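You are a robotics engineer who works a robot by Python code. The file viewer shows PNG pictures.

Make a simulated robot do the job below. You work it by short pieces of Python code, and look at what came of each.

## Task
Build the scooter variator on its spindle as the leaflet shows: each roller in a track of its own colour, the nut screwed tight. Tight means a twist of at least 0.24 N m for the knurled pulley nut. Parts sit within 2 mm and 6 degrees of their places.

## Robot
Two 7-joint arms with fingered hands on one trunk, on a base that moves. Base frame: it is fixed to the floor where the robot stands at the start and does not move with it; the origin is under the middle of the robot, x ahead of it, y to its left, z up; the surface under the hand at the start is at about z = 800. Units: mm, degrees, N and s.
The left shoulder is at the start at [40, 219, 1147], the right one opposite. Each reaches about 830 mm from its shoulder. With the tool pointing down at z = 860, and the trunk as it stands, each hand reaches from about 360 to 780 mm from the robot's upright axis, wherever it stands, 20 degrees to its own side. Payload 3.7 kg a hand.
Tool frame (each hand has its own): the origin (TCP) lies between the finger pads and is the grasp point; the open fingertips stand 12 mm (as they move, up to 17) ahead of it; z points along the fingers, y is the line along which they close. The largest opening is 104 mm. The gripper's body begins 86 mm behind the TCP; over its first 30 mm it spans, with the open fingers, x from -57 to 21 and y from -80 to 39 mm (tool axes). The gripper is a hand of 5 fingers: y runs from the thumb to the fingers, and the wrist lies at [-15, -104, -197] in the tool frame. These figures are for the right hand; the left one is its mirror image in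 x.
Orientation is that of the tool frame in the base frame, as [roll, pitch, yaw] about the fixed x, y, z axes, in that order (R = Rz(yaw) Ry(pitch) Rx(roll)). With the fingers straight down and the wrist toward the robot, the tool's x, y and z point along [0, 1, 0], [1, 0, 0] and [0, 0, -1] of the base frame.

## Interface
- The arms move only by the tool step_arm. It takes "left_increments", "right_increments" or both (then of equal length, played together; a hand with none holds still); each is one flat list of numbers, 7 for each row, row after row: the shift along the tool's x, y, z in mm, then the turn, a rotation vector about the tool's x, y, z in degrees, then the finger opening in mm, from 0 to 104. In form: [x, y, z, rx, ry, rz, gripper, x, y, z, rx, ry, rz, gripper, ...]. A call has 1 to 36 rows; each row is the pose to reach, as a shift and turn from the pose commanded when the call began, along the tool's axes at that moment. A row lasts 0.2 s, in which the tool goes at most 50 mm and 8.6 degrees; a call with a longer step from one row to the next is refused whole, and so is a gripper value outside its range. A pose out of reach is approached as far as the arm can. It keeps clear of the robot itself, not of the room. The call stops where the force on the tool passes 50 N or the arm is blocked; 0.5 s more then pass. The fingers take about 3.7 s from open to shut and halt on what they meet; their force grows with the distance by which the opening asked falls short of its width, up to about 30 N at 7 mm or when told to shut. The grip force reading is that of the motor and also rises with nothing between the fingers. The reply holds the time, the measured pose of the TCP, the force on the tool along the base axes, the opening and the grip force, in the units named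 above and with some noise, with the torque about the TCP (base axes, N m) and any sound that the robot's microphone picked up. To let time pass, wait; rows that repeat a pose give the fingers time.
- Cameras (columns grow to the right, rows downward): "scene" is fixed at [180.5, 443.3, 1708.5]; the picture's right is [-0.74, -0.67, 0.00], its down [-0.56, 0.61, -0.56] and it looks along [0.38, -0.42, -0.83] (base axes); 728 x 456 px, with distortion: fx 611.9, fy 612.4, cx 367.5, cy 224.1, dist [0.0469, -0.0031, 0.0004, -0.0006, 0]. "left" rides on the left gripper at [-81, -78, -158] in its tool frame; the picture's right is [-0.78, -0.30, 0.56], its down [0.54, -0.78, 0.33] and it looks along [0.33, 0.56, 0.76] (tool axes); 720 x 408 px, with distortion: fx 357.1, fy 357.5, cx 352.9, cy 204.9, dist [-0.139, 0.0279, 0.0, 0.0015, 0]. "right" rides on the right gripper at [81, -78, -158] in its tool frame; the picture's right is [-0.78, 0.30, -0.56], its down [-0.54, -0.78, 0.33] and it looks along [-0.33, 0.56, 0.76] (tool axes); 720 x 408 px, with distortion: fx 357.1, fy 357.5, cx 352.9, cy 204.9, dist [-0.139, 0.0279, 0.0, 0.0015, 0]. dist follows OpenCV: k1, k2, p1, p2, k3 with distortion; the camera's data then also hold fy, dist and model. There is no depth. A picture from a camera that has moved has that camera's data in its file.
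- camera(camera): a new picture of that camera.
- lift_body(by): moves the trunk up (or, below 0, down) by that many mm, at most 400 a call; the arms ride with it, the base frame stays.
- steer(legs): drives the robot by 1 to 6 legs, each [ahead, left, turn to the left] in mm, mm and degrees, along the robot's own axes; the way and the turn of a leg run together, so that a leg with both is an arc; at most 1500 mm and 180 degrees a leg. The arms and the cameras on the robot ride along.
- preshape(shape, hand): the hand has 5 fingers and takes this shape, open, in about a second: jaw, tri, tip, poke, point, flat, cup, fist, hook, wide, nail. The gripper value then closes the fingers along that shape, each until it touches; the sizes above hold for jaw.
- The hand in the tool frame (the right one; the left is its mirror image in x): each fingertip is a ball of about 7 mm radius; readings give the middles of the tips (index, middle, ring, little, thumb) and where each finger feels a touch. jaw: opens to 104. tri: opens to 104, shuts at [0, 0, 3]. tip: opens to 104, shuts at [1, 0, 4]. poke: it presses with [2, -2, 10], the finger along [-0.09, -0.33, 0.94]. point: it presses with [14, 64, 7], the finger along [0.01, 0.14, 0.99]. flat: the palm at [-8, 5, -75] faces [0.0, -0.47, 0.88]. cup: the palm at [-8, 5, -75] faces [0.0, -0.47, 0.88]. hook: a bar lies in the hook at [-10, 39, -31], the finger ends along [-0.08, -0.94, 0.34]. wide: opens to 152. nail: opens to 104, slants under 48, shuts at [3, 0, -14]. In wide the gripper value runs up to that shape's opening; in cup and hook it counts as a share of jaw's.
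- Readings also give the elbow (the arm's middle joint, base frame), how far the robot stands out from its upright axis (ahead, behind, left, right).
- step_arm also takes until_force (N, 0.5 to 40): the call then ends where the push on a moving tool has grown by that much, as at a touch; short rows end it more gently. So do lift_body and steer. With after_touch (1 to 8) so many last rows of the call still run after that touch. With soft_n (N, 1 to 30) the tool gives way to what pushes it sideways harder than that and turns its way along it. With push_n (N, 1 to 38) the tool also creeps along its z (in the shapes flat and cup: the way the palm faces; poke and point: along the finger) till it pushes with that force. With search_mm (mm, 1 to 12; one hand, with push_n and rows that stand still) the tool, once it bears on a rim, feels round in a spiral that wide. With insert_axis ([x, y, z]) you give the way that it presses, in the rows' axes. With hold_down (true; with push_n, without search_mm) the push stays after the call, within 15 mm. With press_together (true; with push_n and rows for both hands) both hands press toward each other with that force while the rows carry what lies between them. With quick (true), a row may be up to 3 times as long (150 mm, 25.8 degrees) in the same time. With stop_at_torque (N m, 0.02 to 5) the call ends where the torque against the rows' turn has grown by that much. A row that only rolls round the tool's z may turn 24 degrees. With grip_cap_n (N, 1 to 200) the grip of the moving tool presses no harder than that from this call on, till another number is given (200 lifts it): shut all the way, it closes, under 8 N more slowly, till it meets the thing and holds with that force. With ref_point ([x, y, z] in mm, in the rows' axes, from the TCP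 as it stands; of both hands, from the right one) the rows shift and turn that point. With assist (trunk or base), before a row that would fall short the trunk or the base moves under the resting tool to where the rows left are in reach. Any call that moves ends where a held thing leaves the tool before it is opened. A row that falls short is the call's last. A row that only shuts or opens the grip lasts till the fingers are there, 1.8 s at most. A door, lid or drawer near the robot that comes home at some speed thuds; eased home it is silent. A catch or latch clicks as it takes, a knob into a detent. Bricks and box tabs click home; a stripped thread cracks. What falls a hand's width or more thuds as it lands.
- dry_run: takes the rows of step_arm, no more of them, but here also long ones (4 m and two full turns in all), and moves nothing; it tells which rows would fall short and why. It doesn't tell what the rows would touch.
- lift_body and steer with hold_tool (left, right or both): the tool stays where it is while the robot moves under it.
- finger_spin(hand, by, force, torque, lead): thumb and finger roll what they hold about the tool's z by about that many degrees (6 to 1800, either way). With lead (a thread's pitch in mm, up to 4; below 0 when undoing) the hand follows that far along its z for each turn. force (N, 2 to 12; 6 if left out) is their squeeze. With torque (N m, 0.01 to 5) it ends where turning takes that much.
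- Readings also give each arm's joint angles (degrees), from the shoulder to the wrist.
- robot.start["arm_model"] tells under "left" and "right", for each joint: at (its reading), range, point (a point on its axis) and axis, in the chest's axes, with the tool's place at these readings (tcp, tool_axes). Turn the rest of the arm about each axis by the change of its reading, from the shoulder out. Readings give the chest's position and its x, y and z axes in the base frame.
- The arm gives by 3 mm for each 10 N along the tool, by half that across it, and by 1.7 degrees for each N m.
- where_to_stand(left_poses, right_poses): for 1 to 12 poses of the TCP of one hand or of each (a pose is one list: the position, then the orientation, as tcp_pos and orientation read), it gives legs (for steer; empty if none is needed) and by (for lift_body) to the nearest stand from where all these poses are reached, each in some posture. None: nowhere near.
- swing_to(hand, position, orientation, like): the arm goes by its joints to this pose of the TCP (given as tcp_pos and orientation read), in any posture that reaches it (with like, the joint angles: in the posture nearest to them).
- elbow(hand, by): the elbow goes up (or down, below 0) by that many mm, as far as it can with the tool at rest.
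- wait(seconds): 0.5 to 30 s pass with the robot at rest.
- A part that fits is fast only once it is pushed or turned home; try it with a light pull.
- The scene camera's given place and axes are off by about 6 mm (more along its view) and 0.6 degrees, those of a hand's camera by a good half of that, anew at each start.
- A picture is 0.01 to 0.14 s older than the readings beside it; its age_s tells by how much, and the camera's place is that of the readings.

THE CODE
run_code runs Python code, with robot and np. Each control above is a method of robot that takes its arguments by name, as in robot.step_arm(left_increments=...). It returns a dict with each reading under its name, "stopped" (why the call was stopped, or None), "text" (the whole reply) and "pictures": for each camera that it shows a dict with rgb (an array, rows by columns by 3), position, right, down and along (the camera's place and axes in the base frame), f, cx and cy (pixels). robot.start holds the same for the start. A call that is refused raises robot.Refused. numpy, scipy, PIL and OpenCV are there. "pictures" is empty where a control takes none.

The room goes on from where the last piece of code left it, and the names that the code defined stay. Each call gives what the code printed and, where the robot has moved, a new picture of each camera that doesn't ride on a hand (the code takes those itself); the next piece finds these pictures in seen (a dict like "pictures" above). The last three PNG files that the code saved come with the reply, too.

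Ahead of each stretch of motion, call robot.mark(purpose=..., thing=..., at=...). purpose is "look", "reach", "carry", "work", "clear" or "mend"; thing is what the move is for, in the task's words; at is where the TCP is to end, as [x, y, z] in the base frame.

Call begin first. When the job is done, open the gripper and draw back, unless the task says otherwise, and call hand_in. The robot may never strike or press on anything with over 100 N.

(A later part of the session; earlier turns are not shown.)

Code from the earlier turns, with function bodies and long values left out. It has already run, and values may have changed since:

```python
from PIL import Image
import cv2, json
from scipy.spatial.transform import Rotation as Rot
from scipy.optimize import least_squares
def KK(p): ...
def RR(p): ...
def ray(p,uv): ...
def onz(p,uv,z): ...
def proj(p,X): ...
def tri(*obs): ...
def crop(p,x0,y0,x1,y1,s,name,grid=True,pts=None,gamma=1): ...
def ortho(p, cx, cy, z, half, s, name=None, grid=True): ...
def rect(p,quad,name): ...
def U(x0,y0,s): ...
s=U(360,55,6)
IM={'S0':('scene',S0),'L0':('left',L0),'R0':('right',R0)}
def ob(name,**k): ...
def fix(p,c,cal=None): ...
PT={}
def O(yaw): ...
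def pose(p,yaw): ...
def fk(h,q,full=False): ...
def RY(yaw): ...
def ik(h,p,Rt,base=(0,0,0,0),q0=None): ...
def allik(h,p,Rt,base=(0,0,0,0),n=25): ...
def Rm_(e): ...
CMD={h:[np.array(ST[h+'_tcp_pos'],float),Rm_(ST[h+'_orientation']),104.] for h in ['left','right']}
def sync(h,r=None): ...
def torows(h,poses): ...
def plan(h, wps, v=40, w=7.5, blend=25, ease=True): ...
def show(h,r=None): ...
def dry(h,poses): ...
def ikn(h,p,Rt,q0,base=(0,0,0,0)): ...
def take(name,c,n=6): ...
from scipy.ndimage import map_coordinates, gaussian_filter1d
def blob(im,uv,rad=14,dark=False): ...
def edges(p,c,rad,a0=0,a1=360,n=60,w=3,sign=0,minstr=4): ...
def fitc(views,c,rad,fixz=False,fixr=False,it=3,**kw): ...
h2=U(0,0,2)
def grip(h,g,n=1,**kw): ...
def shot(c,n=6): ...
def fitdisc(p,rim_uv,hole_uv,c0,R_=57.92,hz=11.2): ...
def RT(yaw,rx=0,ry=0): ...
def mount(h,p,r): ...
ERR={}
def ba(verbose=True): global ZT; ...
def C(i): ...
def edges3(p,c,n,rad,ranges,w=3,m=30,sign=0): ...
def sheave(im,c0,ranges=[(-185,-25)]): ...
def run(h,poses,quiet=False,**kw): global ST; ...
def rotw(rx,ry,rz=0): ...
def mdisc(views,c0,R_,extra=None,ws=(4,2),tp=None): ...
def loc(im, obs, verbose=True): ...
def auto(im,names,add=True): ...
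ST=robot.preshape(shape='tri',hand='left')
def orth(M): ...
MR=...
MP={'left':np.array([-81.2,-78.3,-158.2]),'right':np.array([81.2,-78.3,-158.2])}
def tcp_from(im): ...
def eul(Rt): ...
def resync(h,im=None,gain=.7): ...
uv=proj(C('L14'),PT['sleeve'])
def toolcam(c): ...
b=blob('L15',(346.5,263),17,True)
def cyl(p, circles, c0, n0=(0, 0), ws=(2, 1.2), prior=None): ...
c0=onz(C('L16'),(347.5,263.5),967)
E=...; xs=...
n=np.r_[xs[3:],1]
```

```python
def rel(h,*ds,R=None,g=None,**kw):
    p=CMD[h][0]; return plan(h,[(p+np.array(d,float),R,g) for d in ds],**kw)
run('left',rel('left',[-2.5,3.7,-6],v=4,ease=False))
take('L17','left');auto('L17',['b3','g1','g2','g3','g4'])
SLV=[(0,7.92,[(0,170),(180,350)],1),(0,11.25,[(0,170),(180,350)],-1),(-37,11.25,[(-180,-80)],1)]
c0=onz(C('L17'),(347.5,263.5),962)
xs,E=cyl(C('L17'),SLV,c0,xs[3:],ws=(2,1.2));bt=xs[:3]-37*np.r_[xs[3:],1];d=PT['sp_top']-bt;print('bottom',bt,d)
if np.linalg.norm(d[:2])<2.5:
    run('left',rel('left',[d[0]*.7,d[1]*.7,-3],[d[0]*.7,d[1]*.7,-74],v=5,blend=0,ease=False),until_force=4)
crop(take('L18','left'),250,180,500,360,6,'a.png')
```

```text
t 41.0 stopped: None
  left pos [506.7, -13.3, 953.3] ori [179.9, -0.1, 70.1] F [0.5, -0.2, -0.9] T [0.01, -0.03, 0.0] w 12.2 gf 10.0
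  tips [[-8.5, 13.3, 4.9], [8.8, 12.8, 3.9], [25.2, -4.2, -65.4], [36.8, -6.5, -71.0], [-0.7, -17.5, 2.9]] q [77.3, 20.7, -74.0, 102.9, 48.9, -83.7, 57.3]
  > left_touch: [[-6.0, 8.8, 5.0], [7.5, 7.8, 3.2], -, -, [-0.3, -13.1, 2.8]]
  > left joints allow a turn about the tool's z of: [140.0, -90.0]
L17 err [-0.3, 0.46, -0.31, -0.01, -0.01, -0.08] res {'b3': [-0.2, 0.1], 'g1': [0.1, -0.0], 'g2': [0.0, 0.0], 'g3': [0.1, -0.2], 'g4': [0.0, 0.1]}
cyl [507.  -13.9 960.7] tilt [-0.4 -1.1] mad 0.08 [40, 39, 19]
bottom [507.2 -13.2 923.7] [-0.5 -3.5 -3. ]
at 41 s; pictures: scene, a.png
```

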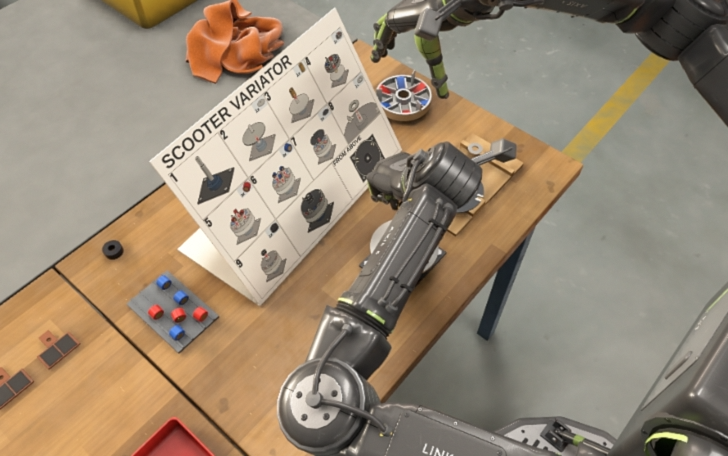

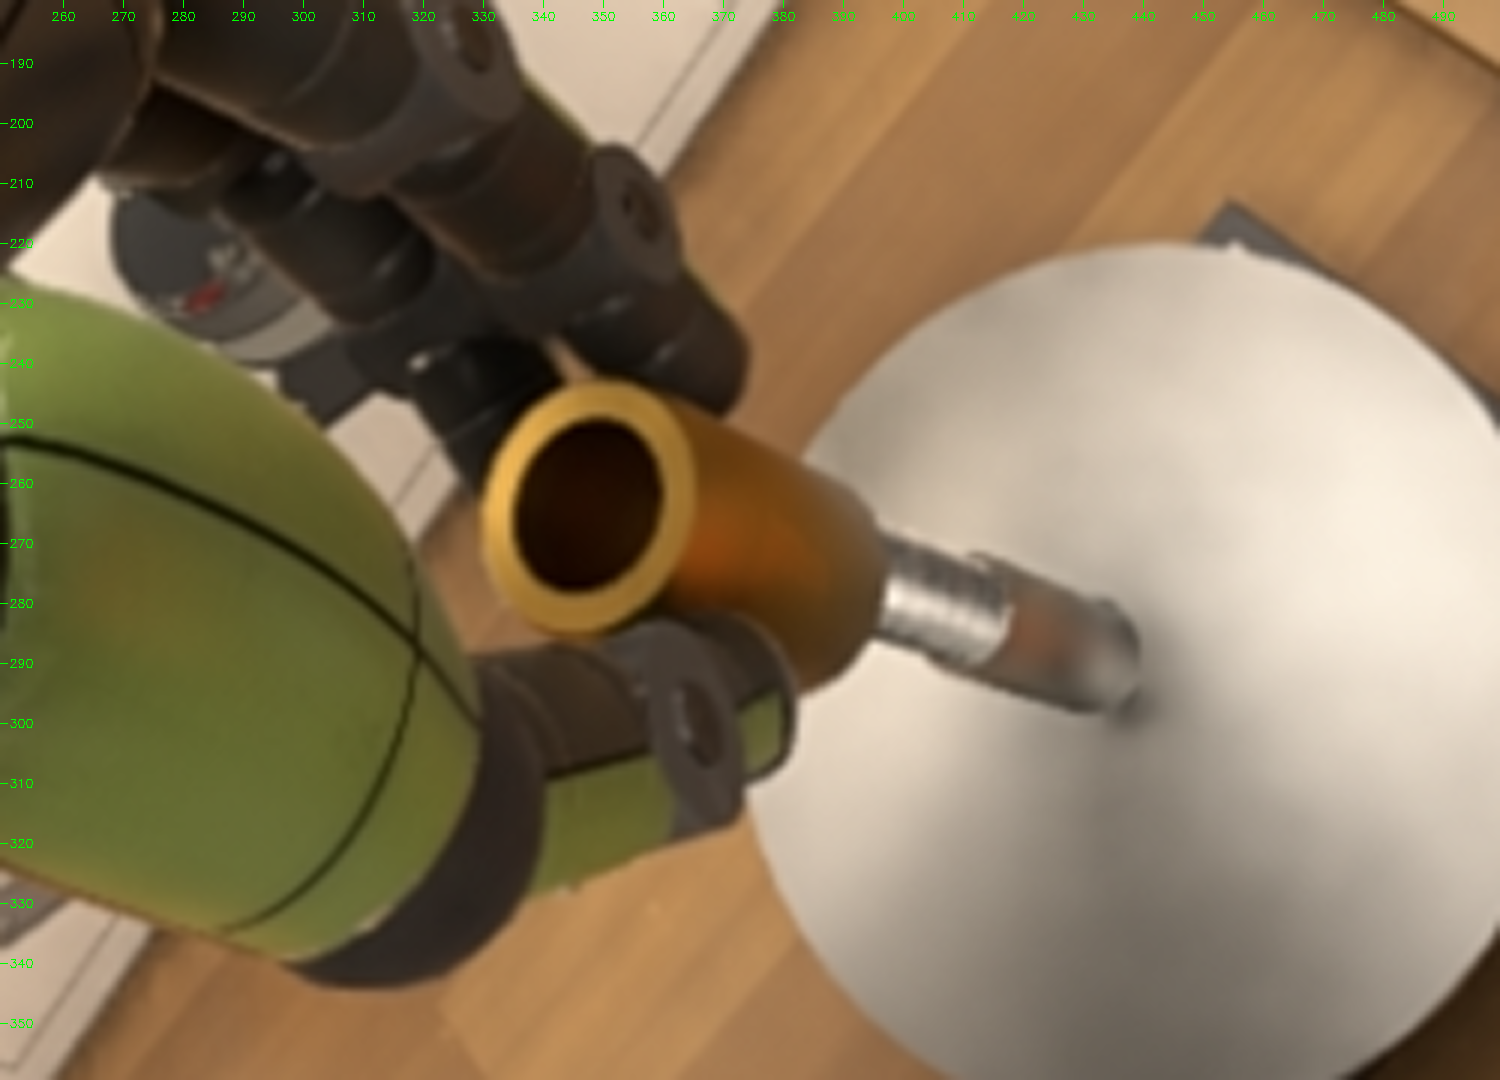

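```python
run('left',rel('left',[0,-3.1,-1.5],[0,-3.1,-73],v=3.5,blend=0,ease=False),until_force=4)
crop(take('L18','left'),250,180,500,360,6,'a.png')
```

```text
t 46.1 stopped: stopped in row 22 (left hand): the force on the tool changed by as much as was asked; the commanded pose now lies on the row's line, as far along as the tool got
  left pos [506.5, -16.1, 883.1] ori [179.9, -0.1, 70.2] F [-1.2, -0.9, 1.3] T [-0.01, 0.0, 0.01] w 13.5 gf 9.8
  tips [[-8.8, 12.1, 4.5], [8.5, 12.2, 2.8], [25.2, -4.2, -65.4], [36.8, -6.5, -71.0], [0.5, -19.2, 3.4]] q [71.0, 20.8, -78.9, 101.1, 41.6, -77.3, 59.2]
  > left_touch: [[-5.9, 8.1, 4.0], [5.6, 6.7, 3.3], -, -, [-0.5, -13.7, 3.1]]
  > left joints allow a turn about the tool's z of: [140.0, -110.0]
  > stopped in row 22 (left hand): the force on the tool changed by as much as was asked; the commanded pose now lies on the row's line, as far along as the tool got
at 46 s; pictures: scene, a.png
```

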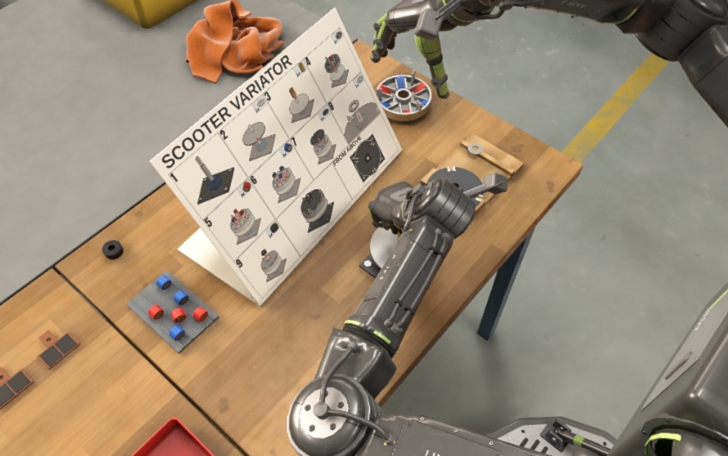

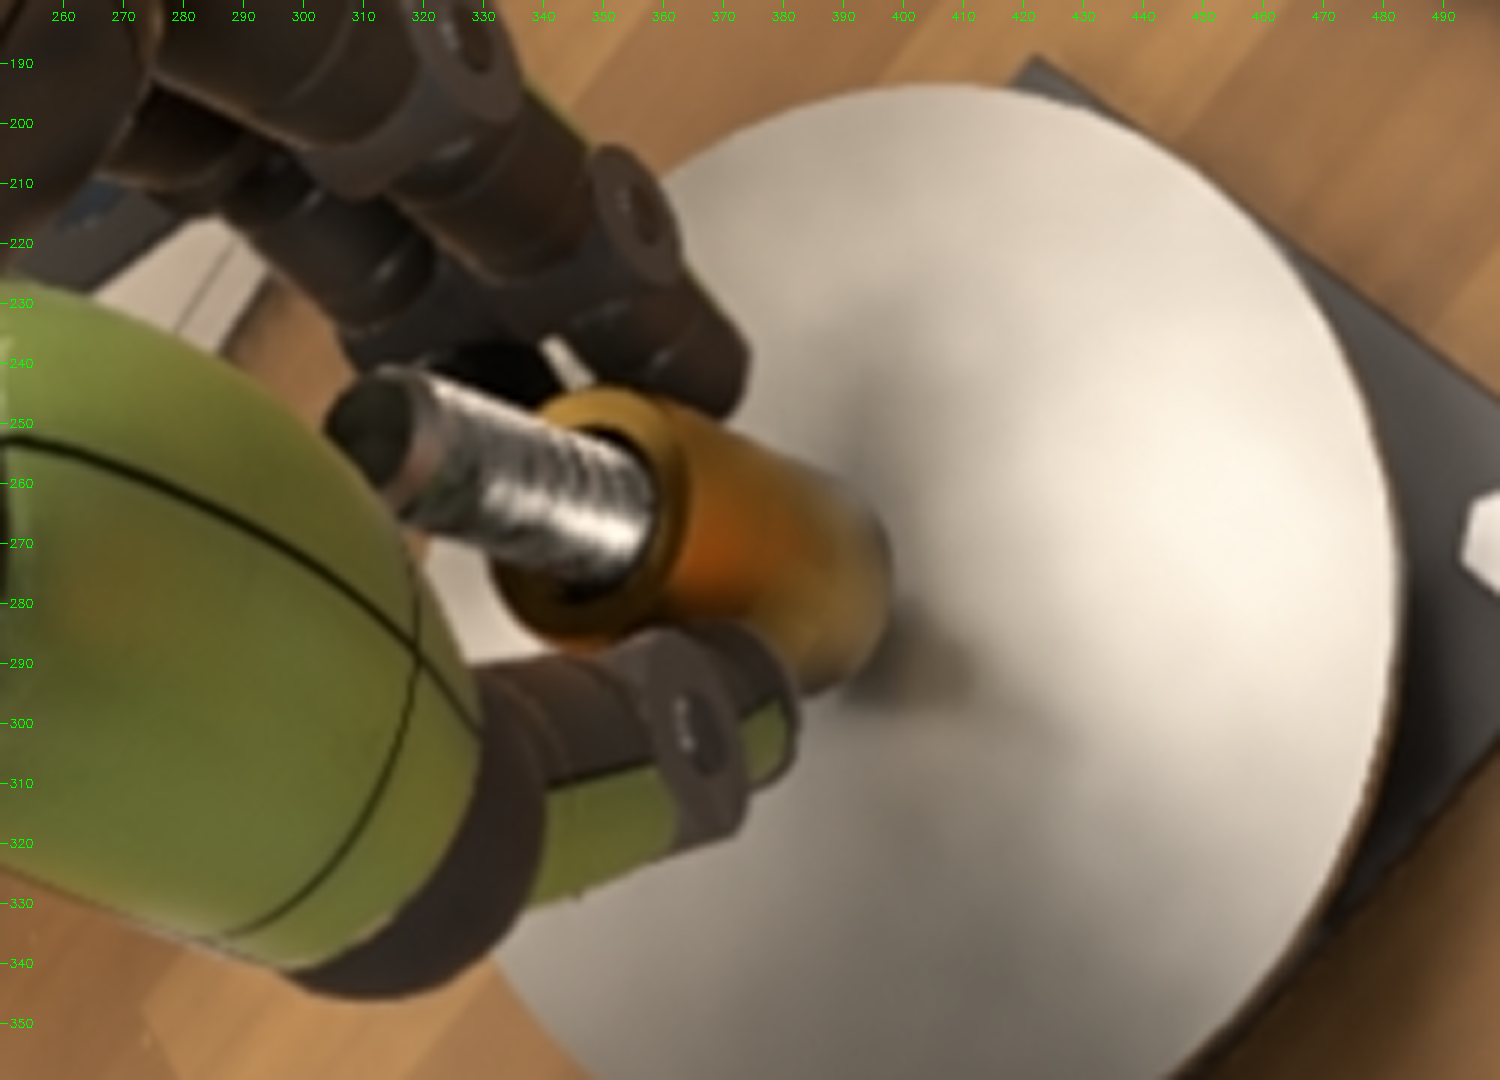

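```python
def plan(h,wps,v=40,w=7.5,blend=25,ease=True):
    from scipy.spatial.transform import Slerp
    ps=[CMD[h][0]];Rs=[CMD[h][1]];gs=[CMD[h][2]]
    for p,y,g in wps:
        ps.append(np.array(p,float)); Rs.append(Rs[-1] if y is None else (RY(y) if np.isscalar(y) else y)); gs.append(gs[-1] if g is None else g)
    ps=np.array(ps); rot=Rot.from_matrix(Rs)
    d=[max(np.linalg.norm(ps[i+1]-ps[i])/v,np.degrees((rot[i].inv()*rot[i+1]).magnitude())/w,1e-3) for i in range(len(ps)-1)]
    T=np.r_[0,np.cumsum(d)]; tt=np.linspace(0,T[-1],600)
    X=np.c_[[np.interp(tt,T,ps[:,k]) for k in range(3)]].T
    if len(wps)>1 and blend>0:
        sg=min(blend/v/2/T[-1]*600,140); Xe=np.r_[2*X[0]-X[:0:-1],X,2*X[-1]-X[-2::-1]]
        X=gaussian_filter1d(Xe,sg,axis=0)[599:1199]
    if ease and T[-1]>2.2: st=np.r_[.35,.75,np.ones(int(np.ceil(T[-1]-2.2))),.7,.32,.08]
    elif ease and T[-1]>1: st=np.array([.5,1,.6,.15])
    else: st=np.ones(int(np.ceil(T[-1])))
    ts=np.minimum(np.cumsum(st)/st.sum()*T[-1],T[-1]); sl=Slerp(T,rot)
    return [(np.array([np.interp(t,tt,X[:,k]) for k in range(3)]),sl(t).as_matrix(),float(np.interp(t,T,gs))) for t in ts]
robot.mark(purpose='clear',thing='sleeve',at=[520,300,930])
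grip('left',48,quiet=True)
run('left',plan('left',[([506,-16,955],None,None),([510,90,960],RY(76),None),([520,300,930],RY(88),None)],v=45,blend=25))
# leaflet top view
a,b,c_=PT['leafL'],PT['leafR'],np.array([774.1,226.5,1063.])
e1=(b-a)/np.linalg.norm(b-a);e2=c_-a;e2-=e1*(e2@e1);e2/=np.linalg.norm(e2)
def leaf(im,u0,u1,v0,v1,s=8):
    Uu,Vv=np.meshgrid(np.arange(u0,u1,1/s),np.arange(v1,v0,-1/s)); uv=proj(C(im),a+Uu.reshape(-1,1)*e1+Vv.reshape(-1,1)*e2).reshape(*Uu.shape,2).astype(np.float32)
    return cv2.remap(IM[im][1]['rgb'],uv[...,0],uv[...,1],cv2.INTER_CUBIC)
Image.fromarray(np.hstack([leaf('L1',100,230,0,110,6),leaf('L12',280,420,0,110,6)])).save('a.png')
crop(take('S19','scene'),350,190,460,310,8,'b.png')
```

```text
t 51.2 stopped: None
  left pos [520.2, 299.9, 931.2] ori [179.8, -0.2, 87.9] F [0.2, -0.2, 0.0] T [0.07, -0.01, 0.01] w 48.2 gf 0.0
  tips [[-9.1, 31.1, 3.6], [9.0, 31.1, 3.2], [25.0, -7.1, -55.2], [36.2, -7.7, -62.1], [0.5, -31.7, 3.1]] q [68.5, 64.7, -66.1, 109.4, 57.8, -68.9, 43.5]
  > left joints allow a turn about the tool's z of: [180.0, -150.0]
at 51 s; pictures: scene, a.png, b.png
```

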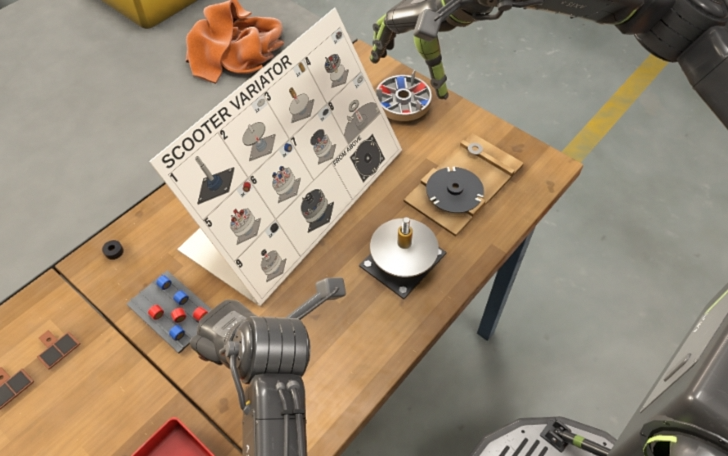

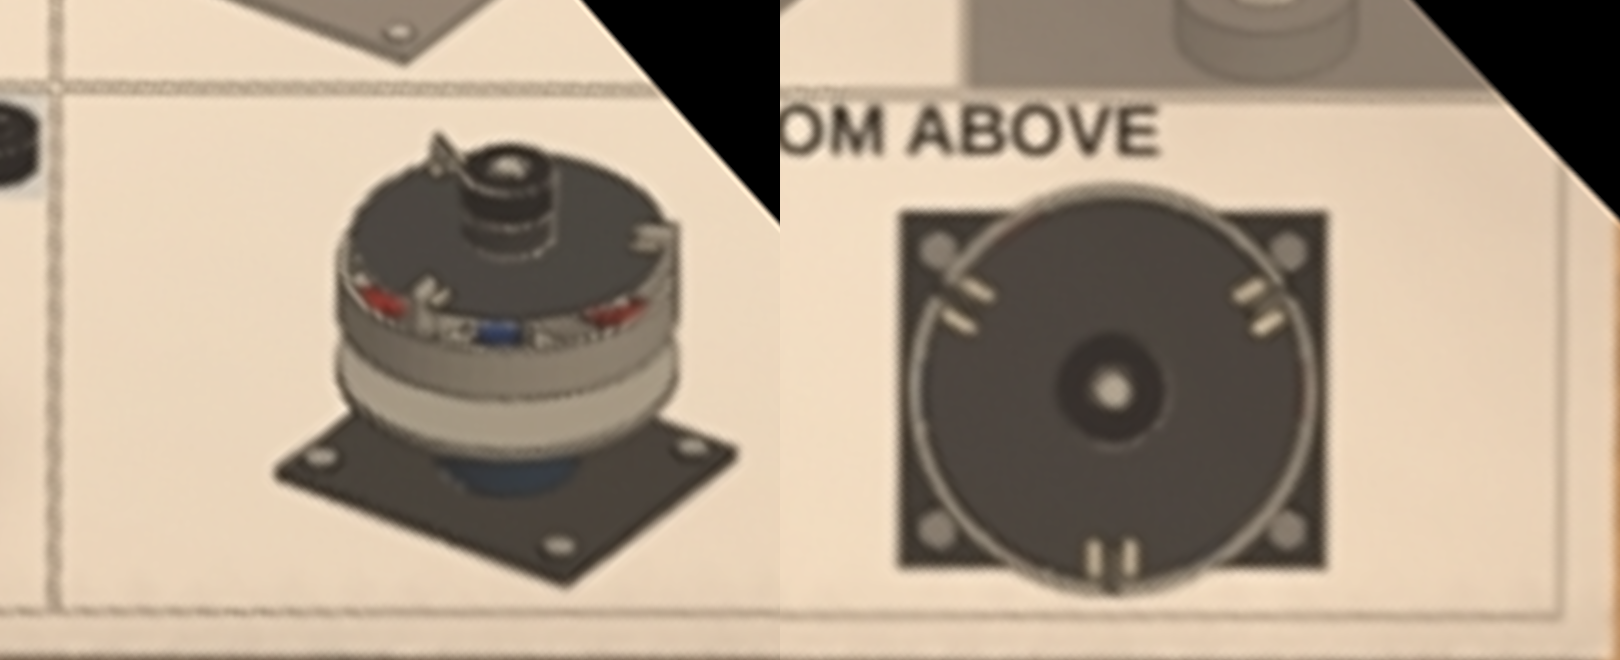

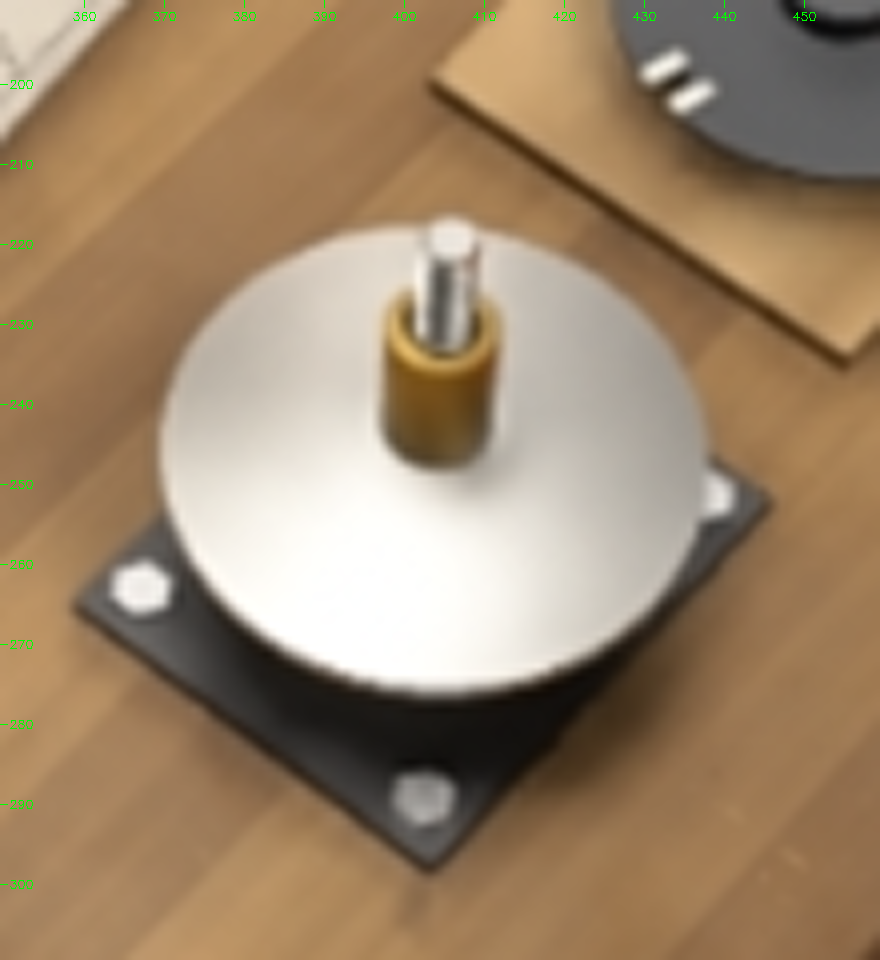

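```python
SP=PT['sp_top'].copy()
def trk(a,r_=32,z=885): return np.array([SP[0]+r_*np.cos(np.radians(a)),SP[1]+r_*np.sin(np.radians(a)),z])
def dryb(h,wps,b):
    ps=[(np.array(p,float)-b,RY(y) if np.isscalar(y) else y,50) for p,y in wps]
    t=robot.dry_run(**{h+'_increments':torows(h,ps)})['text']; return t.split('\n')[0][:230]
for b in [np.array([100,0,0]),np.array([130,0,0]),np.array([110,0,-60])]:
    print(b)
    print(' hous',dryb('right',[([754,-310,920],95),([754,-310,822],95),([700,-310,920],95),([507,-17,960],109),([507,-17,875],109)],b))
    print(' roll',dryb('left',[([775,288,900],90),([775,288,815],RT(90,0,-20)),([738,331,815],90)],b))
    for a_,y in [(31,31),(151,-29),(151,151),(271,91),(211,31),(331,-29)]:
        print(' ',a_,y,dryb('left',[([650,290,930],90),(trk(a_,32,950),y),(trk(a_),y)],b))
```

```text
[100   0   0]
 hous every row is in reach
 roll every row is in reach
  31 31 every row is in reach
  151 -29 every row is in reach
  151 151 every row is in reach
  271 91 every row is in reach
  211 31 every row is in reach
  331 -29 every row is in reach
[130   0   0]
 hous every row is in reach
 roll every row is in reach
  31 31 every row is in reach
  151 -29 every row is in reach
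  151 151 every row is in reach
  271 91 every row is in reach
  211 31 every row is in reach
  331 -29 every row is in reach
[110   0 -60]
 hous every row is in reach
 roll every row is in reach
  31 31 every row is in reach
  151 -29 every row is in reach
  151 151 every row is in reach
  271 91 every row is in reach
  211 31 every row is in reach
  331 -29 every row is in reach
at 51 s; pictures: scene
```

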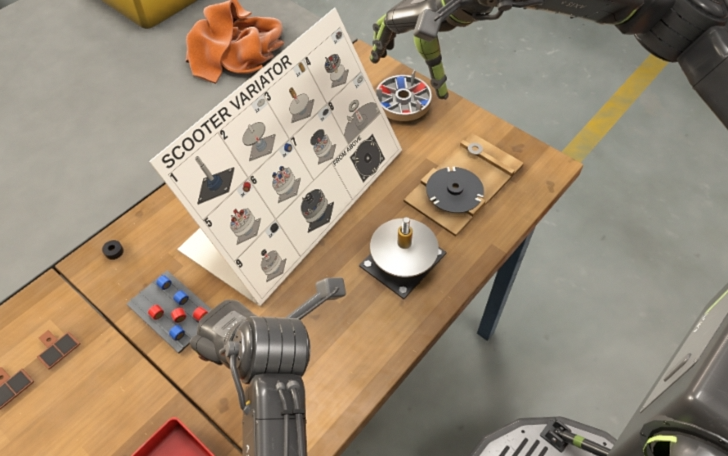

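```python
robot.mark(purpose='reach',thing='roller housing',at=[754,-310,822])
def drive(legs,**kw):
    global ST
    b0=np.array(ST['robot x, y, heading']); ST=robot.steer(legs=legs,**kw); b1=np.array(ST['robot x, y, heading']); print('base',b0,b1,ST['stopped'])
    Rz=rotw(0,0,b1[2]-b0[2])
    for h in CMD:
        CMD[h][0]=Rz@(CMD[h][0]-[b0[0],b0[1],0])+[b1[0],b1[1],0]; CMD[h][1]=Rz@CMD[h][1]; print(h,CMD[h][0],ST[h+'_tcp_pos'],eul(CMD[h][1]),ST[h+'_orientation'])
CMD['right'][0]=np.array([581.4,-98.8,1121.])
drive([[115,0,0]])
run('right',plan('right',[([715,-300,1075],RY(90),None),([752,-312,900],RY(90),None)],v=45,blend=50))
crop(take('R20','right'),0,0,720,408,2,'a.png')
crop(IM['R20'][1],190,200,400,390,6,'b.png')
crop(take('L20','left'),180,0,720,408,3,'c.png')
```

```text
base [-0.2 -0.4  0.1] [108.7  -0.5  -0. ] None
left [629.4 299.  930. ] [632.9, 299.1, 929.2] [180.    0.   87.9] [-179.9, -0.2, 88.0]
right [ 690.1  -99.9 1121. ] [695.0, -98.5, 1118.1] [-179.9    0.1   89.8] [-179.7, 0.0, 90.1]
t 56.4 stopped: None
  right pos [756.8, -311.7, 900.4] ori [-179.9, 0.0, 90.0] F [-0.4, -0.5, 0.0] T [0.0, 0.02, 0.01] w 103.8 gf 0.2
  tips [[5.8, 58.4, 3.0], [-11.0, 58.6, 4.4], [-27.8, 59.0, 0.1], [-42.9, 56.9, -19.7], [0.5, -59.3, 1.8]] q [75.5, 46.7, -74.2, 74.1, -118.8, 59.2, -149.5]
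  > right joints allow a turn about the tool's z of: [100.0, -10.0]
at 56 s; pictures: scene, a.png, b.png, c.png
```

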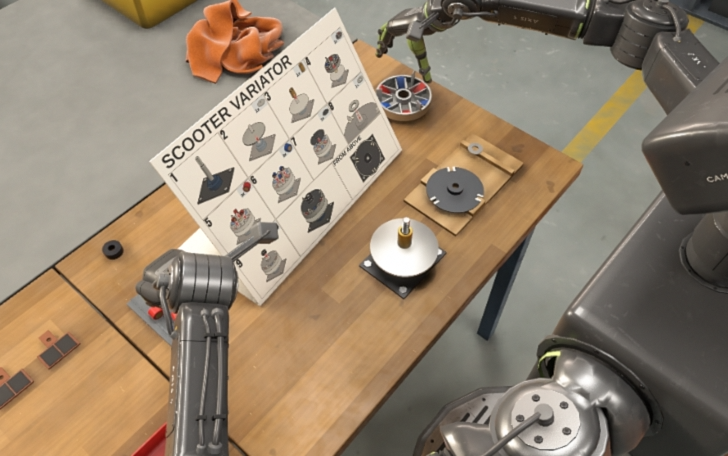

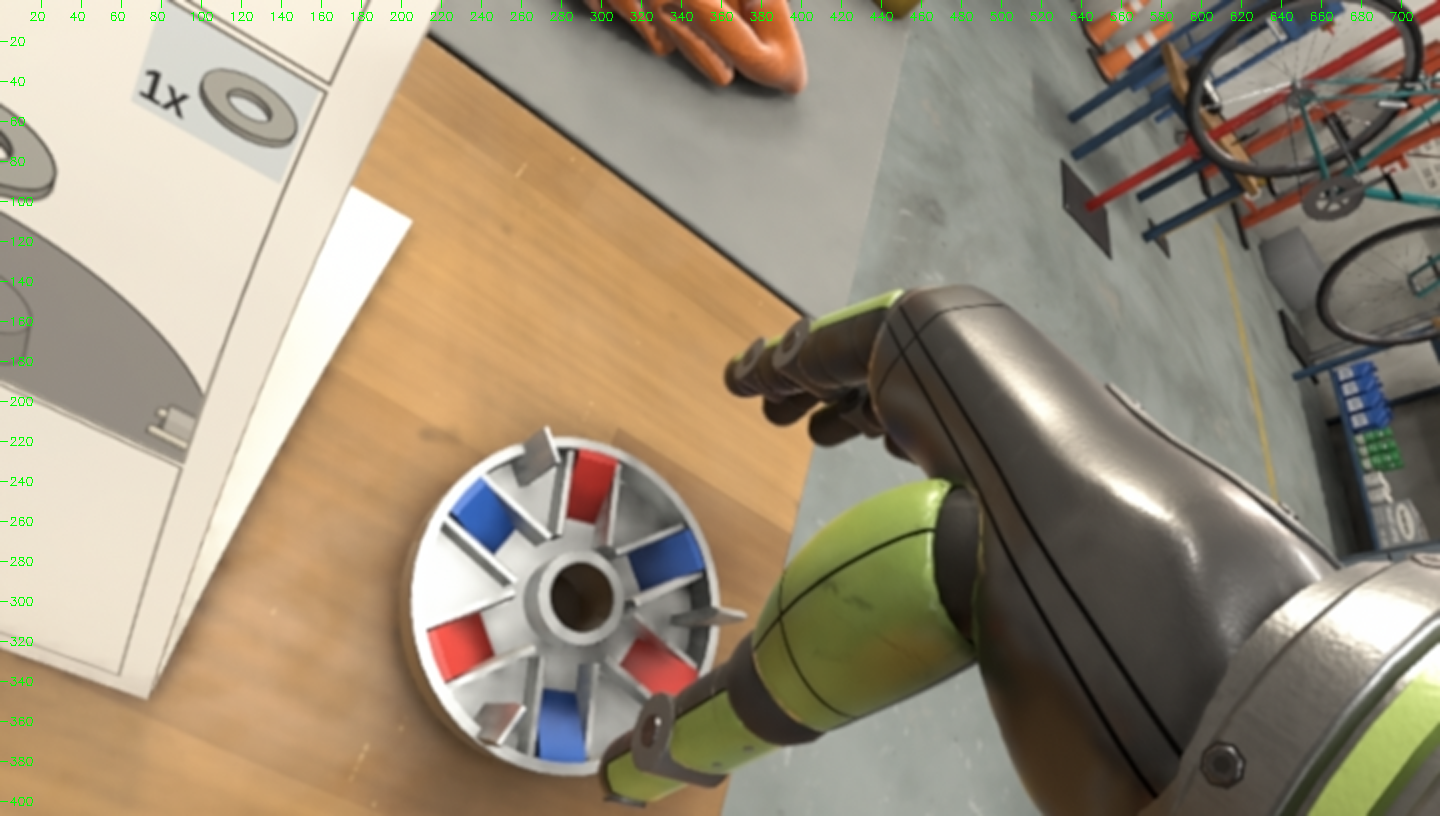

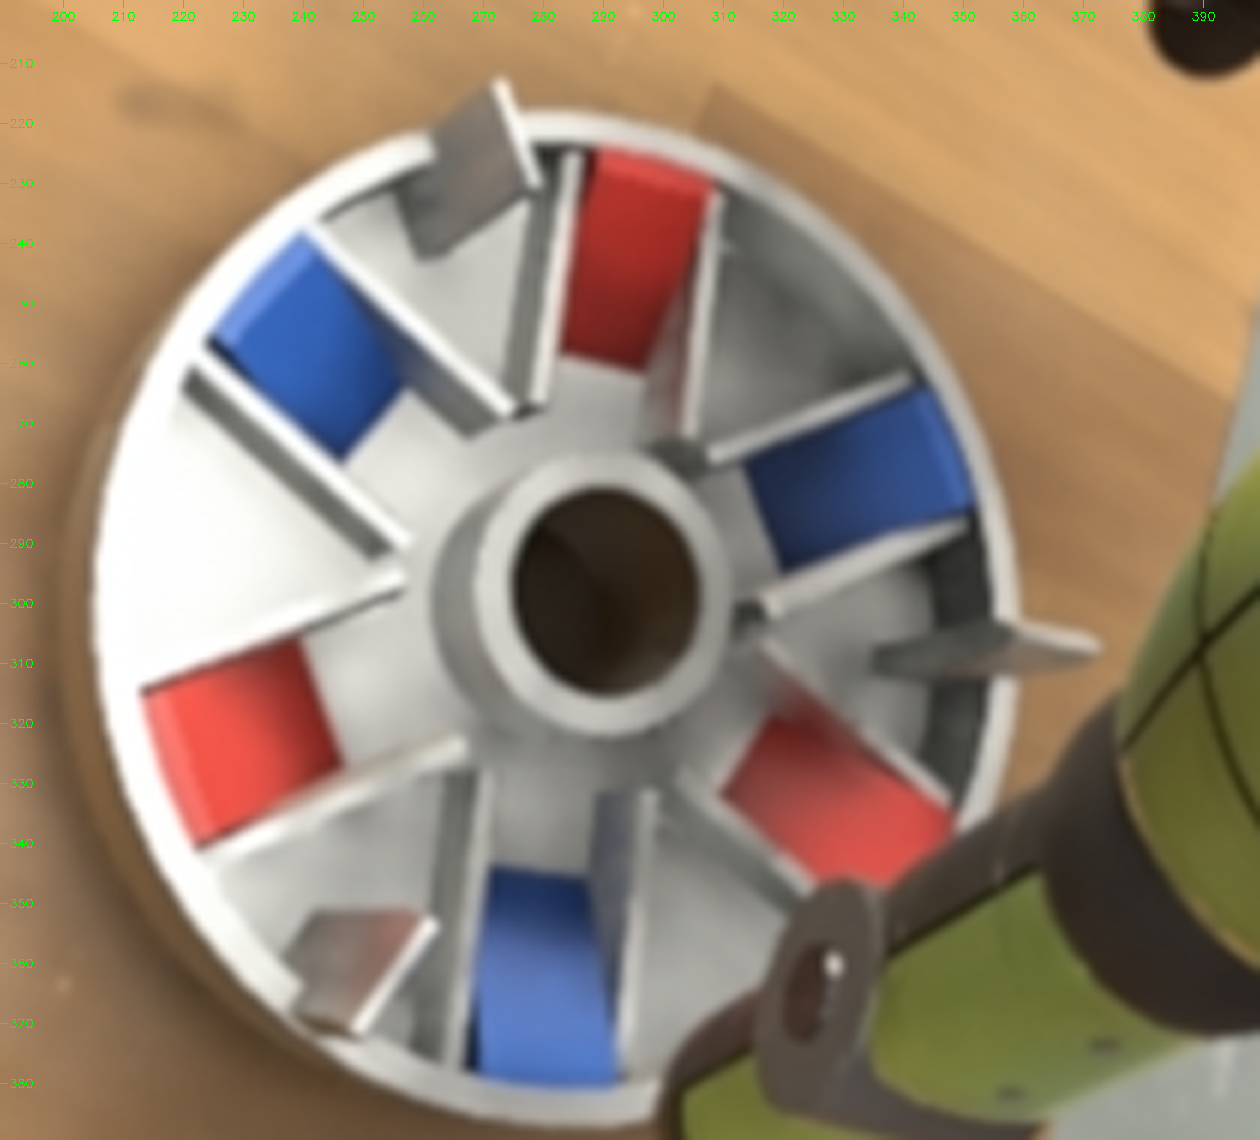

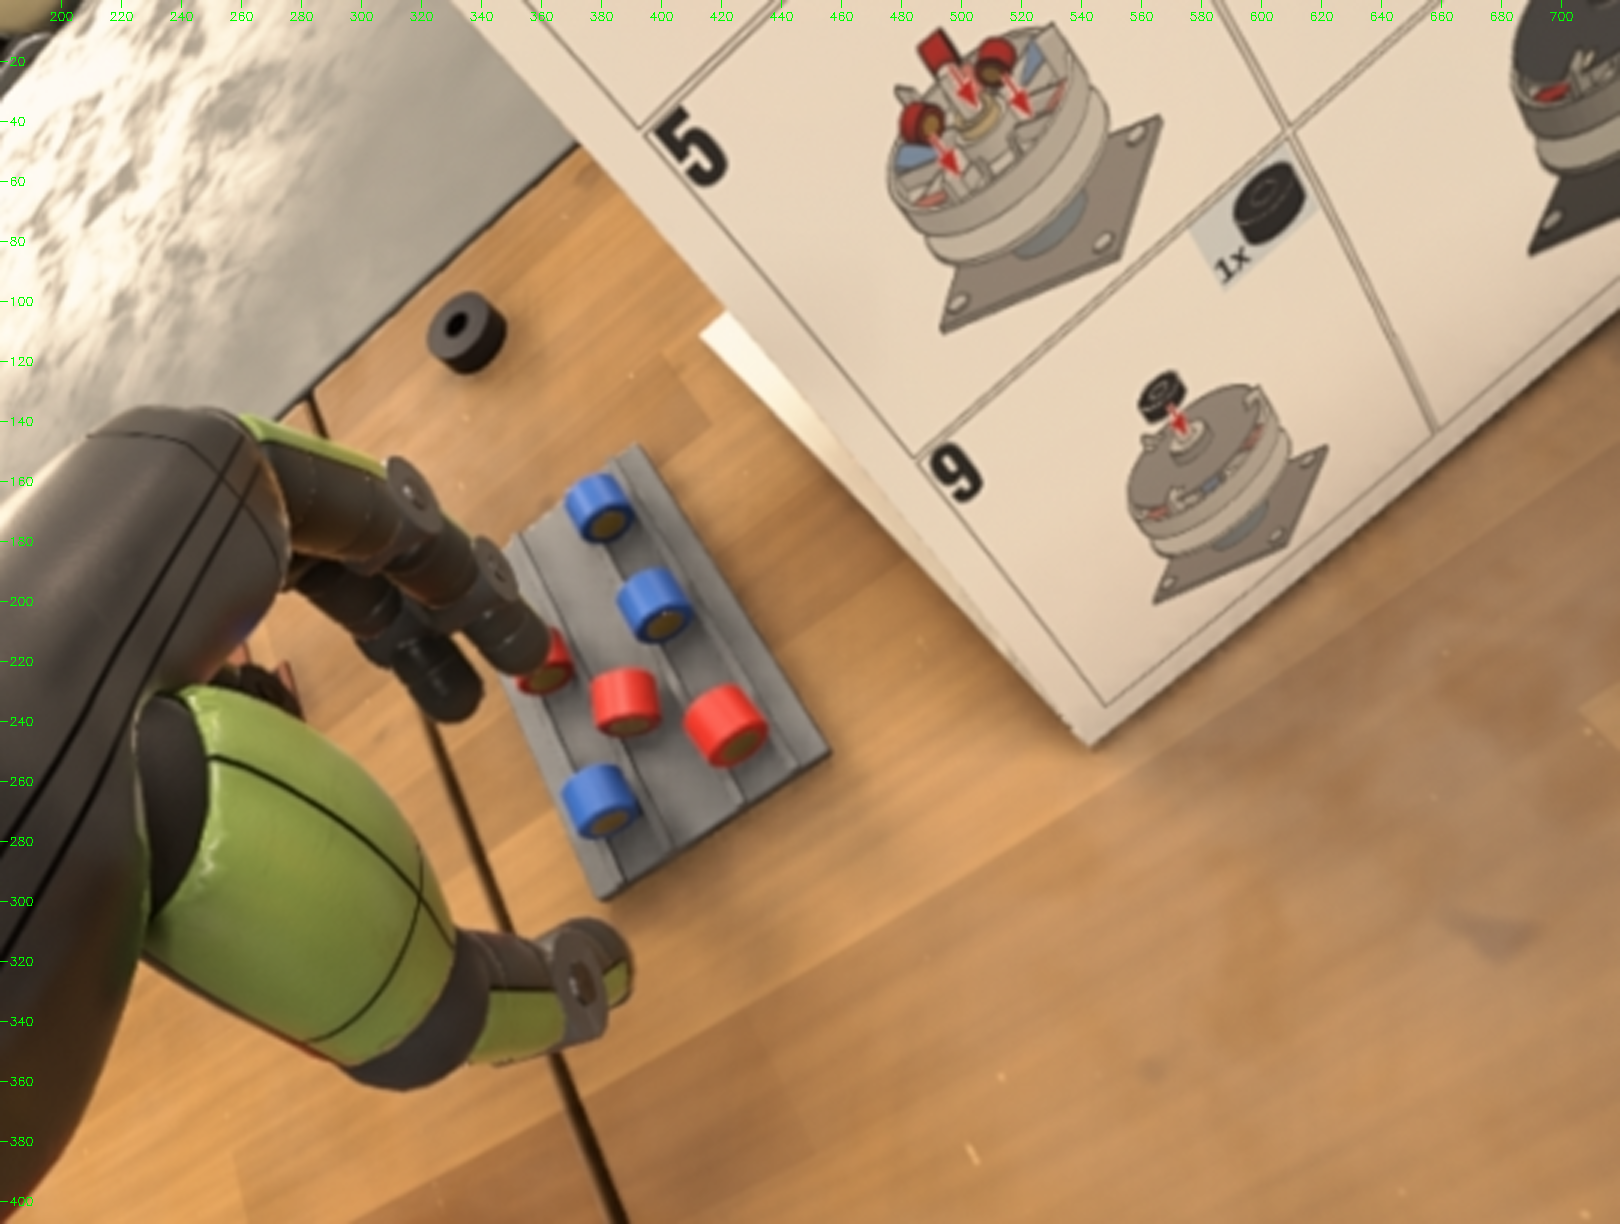

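```python
u=U(180,0,3);v=U(190,200,6)
o={'nut':u(456,324),'foot':u(698,336),'leafL':u(1089,746),'t_s1':u(972,1154),'m1':u(830,750),'m2':u(602,898),'m4':u(638,443)}
print({n:np.round(proj(C('L20'),PT[n])-uv,1).tolist() for n,uv in o.items()})
loc('L20',o)
for n in o: ob(n,L20=o[n])
print(proj(C('R20'),PT['leafR']),h2(148,699))
ob('leafR',R20=h2(148,699)); ob('hous',R20=v(607,592))
ob('f1',R20=v(1100,646),S0=s(326,92))
ba(['sp_top','nut','hous','f1','leafR','m1','m2','m4']);print(ERR['L20'],ERR['R20'],ST['robot x, y, heading'],ST['chest position'])
xh,_=fitc([(C('R20'),),(C('S0'),),(C('R0'),)],PT['hous'],11.7,w=2)
xo,_=fitc([(C('R20'),)],xh[:3],16,w=2,fixz=True)
xr,_=fitc([(C('R20'),-100,30),(C('S0'),-130,20)],xh[:3],58,w=2,sign=-1)
Image.fromarray(np.hstack([ortho(C('R20'),xh[0],xh[1],xh[2]-8,65,6),ortho(C('S0'),xh[0],xh[1],xh[2]-8,65,6)])).save('a.png')
```

```text
{'nut': [1.5, -0.4], 'foot': [1.7, -0.4], 'leafL': [1.5, 0.0], 't_s1': [1.8, -0.0], 'm1': [1.9, 0.6], 'm2': [1.1, 1.2], 'm4': [0.3, -0.1]}
L20 err [0.78, 0.16, -0.44, -0.03, -0.08, -0.01] res {'nut': [0.4, -0.2], 'foot': [0.4, -0.3], 'leafL': [-0.3, -0.1], 't_s1': [0.1, -0.3], 'm1': [0.3, 0.5], 'm2': [-0.2, 1.1], 'm4': [-1.0, -0.0]}
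[ 68.6 349.8] [ 73.5 349. ]
scene [6.04, -1.85, -2.48, -0.49, -0.13, -0.48] [2.01, 2.06, 1.99, 0.1, 0.1, 0.09]
left [-0.11, 0.13, -0.7, 0.02, -0.16, -0.41] [1.4, 1.33, 1.77, 0.08, 0.08, 0.08]
right [-2.6, -3.15, 1.06, -0.15, -0.13, 0.05] [1.44, 1.49, 1.78, 0.08, 0.07, 0.09]
table 798.6 1.9
f1 [ 769.7 -362.4  847. ] [2.9 3.5 4.3]
hous [ 752.3 -307.6  830.3] [2.1 2.1 2.8]
leafR [ 669.9 -206.9  804.5] [1.7 1.6 1.9]
m1 [661.3 267.8 800.8] [1.7 1.5 2. ]
m2 [660.2 350.8 800.1] [1.8 1.6 2.1]
m4 [792.9 270.3 802.5] [2.2 1.7 2.4]
nut [896.2 307.4 811.5] [2.3 1.8 2.2]
sp_top [507.1 -16.8 919.8] [1.6 1.4 1.8]
L0 [('board1', array([-0.1, -0.8]))]
[ 0.5 -0.  -0.1 -0.  -0.1 -0. ] [-0.5 -0.2 -0.4 -0.   0.1  0. ] [108.6, -0.5, -0.0] [115.1, -0.2, 1145.6]
circle [752.44, -307.76, 830.1, 11.64] mad 0.13 [60, 60, 60]
circle [752.46, -307.75, 830.1, 15.97] mad 0.06 [60]
circle [751.38, -306.64, 832.29, 57.16] mad 0.04 [57, 58]
at 56 s; pictures: a.png
```

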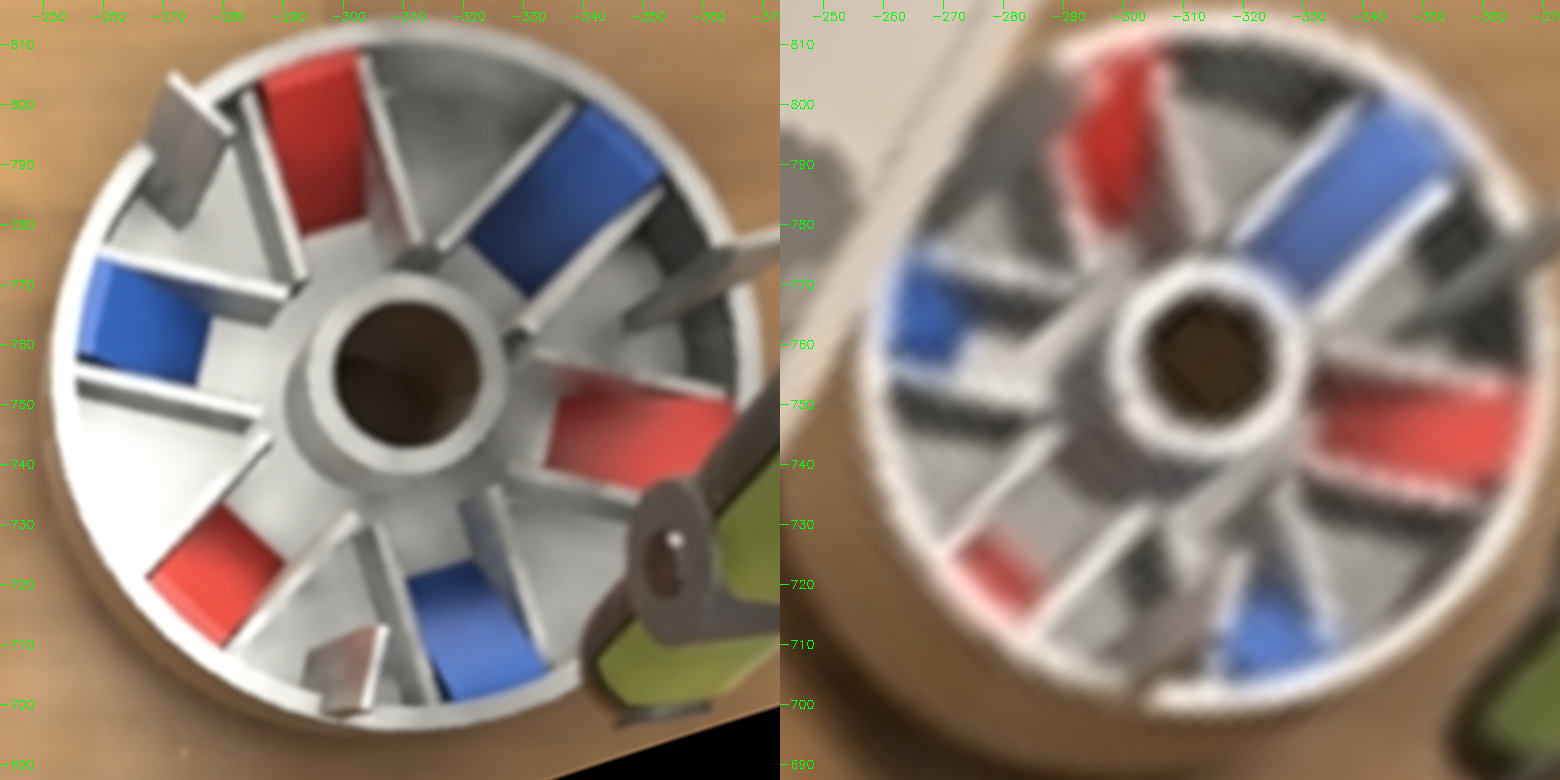

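```python
feat={'wall_in':[(0,1,540,402),(0,-1,688,436),(1,-1,510,412),(1,1,405,543),(2,-1,403,574),(2,1,462,745),(3,-1,487,772),(3,1,648,793),(4,-1,680,775),(4,1,764,645),(5,-1,767,607),(5,1,708,458)],
'wall_out':[(0,1,574,155),(0,-1,717,197),(1,-1,312,225),(1,1,195,350),(5,1,908,376),(5,-1,965,521),(3,-1,456,1065)],
'ramp0':[(0,1,560,353),(0,-1,645,374),(1,-1,410,387),(2,-1,300,637),(2,1,345,763),(3,1,587,878),(4,1,775,713),(5,1,742,462)],
'ramp1':[(0,1,597,146),(0,-1,715,183),(1,-1,303,228),(1,1,208,338),(2,-1,138,692),(2,1,197,850),(5,1,925,385),(5,-1,977,502)],
'fin_out':[(.5,0,499,80),(2.5,0,358,1030),(4.5,0,1100,646)],'fin_in':[(.5,0,537,185),(2.5,0,432,921),(4.5,0,1000,627)],
'fin_foot':[(.5,0,425,262),(2.5,0,315,912),(4.5,0,872,660)],'wall_foot':[(1,-1,470,438),(1,1,375,560)]}
def hpt(c,yaw,k,r_,t,z):
    a=np.radians(yaw+60*k); return np.array([c[0]+r_*np.cos(a)-t*np.sin(a),c[1]+r_*np.sin(a)+t*np.cos(a),c[2]+z])
ks=list(feat)
def f(x):
    out=[]
    for i,k in enumerate(ks):
        r_,t,z=x[1+3*i:4+3*i]
        for j,sg,a_,b_ in feat[k]: out+=list(proj(C('R20'),hpt(xh,x[0],j,r_,sg*t,z))-v(a_,b_))
        out.append((t-8)*.01)
    return out
so=least_squares(f,np.r_[17,[30,8,-5]*len(ks)],loss='soft_l1');print('yaw',so.x[0],np.abs(so.fun).mean())
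HM={k:so.x[1+3*i:4+3*i] for i,k in enumerate(ks)};HY=so.x[0]
for k in HM: print(k,HM[k])
def depth_on_cyl(p,uv,c,r_):
    d=ray(p,uv)[0];o=p['position'][:2]-c[:2];A=d[:2]@d[:2];B=o@d[:2];t=(-B-np.sqrt(B*B-A*(o@o-r_*r_)))/A;return p['position']+t*d
print('hub foot',depth_on_cyl(C('R20'),v(431,600),xh,16)[2]-xh[2],'rim foot',depth_on_cyl(C('R20'),v(60,620),xh,57.8)[2]-xh[2],depth_on_cyl(C('S0'),s(265,398),xh,57.8)[2]-xh[2])
```

```text
yaw 17.145135144123945 0.3521456456777888
wall_in [21.   9.8 -4.2]
wall_out [52.2  9.9 -3.4]
ramp0 [ 30.5   7.5 -13.6]
ramp1 [52.7  8.3 -0.9]
fin_out [56.5  8.  18.2]
fin_in [43.9  8.  17.1]
fin_foot [ 44.6   8.  -16.3]
wall_foot [ 20.4   9.5 -16.9]
hub foot -13.985208831258092 rim foot -14.172167661430876 -19.727177512428625
at 56 s; pictures: none, as the robot has not moved
```

```python
resync('right','R20',.9);resync('left','L20',.9)
ST=robot.preshape(shape='wide',hand='right');CMD['right'][2]=152
Rg=RT(95,-1.5); tg=np.array([752.3,-307.6,822])+2*Rg[:,0]
run('right',plan('right',[(tg+[0,0,24],Rg,142)],v=18))
take('R21','right')
xh2,_=fitc([(C('R21'),)],xh[:3],11.64,w=3,fixz=True,sign=1)
if np.linalg.norm(xh2[:2]-xh[:2])<3:
    run('right',plan('right',[(tg,Rg,142)],v=6),until_force=4)
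crop(take('R22','right'),180,100,540,408,4,'a.png')
```

```text
resync [ 752. -312.  900.] -> [ 756.3 -311.   900.8]
resync [629.4 299.  930. ] -> [631.6 298.1 930.7]
t 58.9 stopped: None
  right pos [752.4, -306.5, 846.7] ori [178.7, 0.2, 95.1] F [0.1, 0.1, -0.7] T [0.0, -0.01, 0.0] w 141.0 gf 0.1
  tips [[6.3, 78.5, -9.9], [-11.5, 78.4, -9.0], [-28.2, 78.5, -13.0], [-44.7, 74.3, -33.3], [-0.1, -78.7, -10.4]] q [69.5, 47.2, -75.4, 73.8, -119.6, 50.0, -153.2]
  > right joints allow a turn about the tool's z of: [100.0, -10.0]
circle [752.3, -308.03, 830.1, 11.89] mad 0.03 [60]
t 60.9 stopped: None
  right pos [751.3, -304.9, 821.1] ori [178.7, 0.1, 95.1] F [-0.1, -0.3, 0.3] T [0.0, 0.0, 0.0] w 141.5 gf 0.1
  tips [[6.3, 78.5, -9.9], [-11.5, 78.4, -9.0], [-28.2, 78.5, -13.0], [-44.7, 74.3, -33.3], [-0.5, -79.5, -9.8]] q [67.4, 45.9, -76.0, 71.6, -120.8, 47.1, -153.0]
  > right joints allow a turn about the tool's z of: [100.0, -10.0]
at 61 s; pictures: scene, a.png
```

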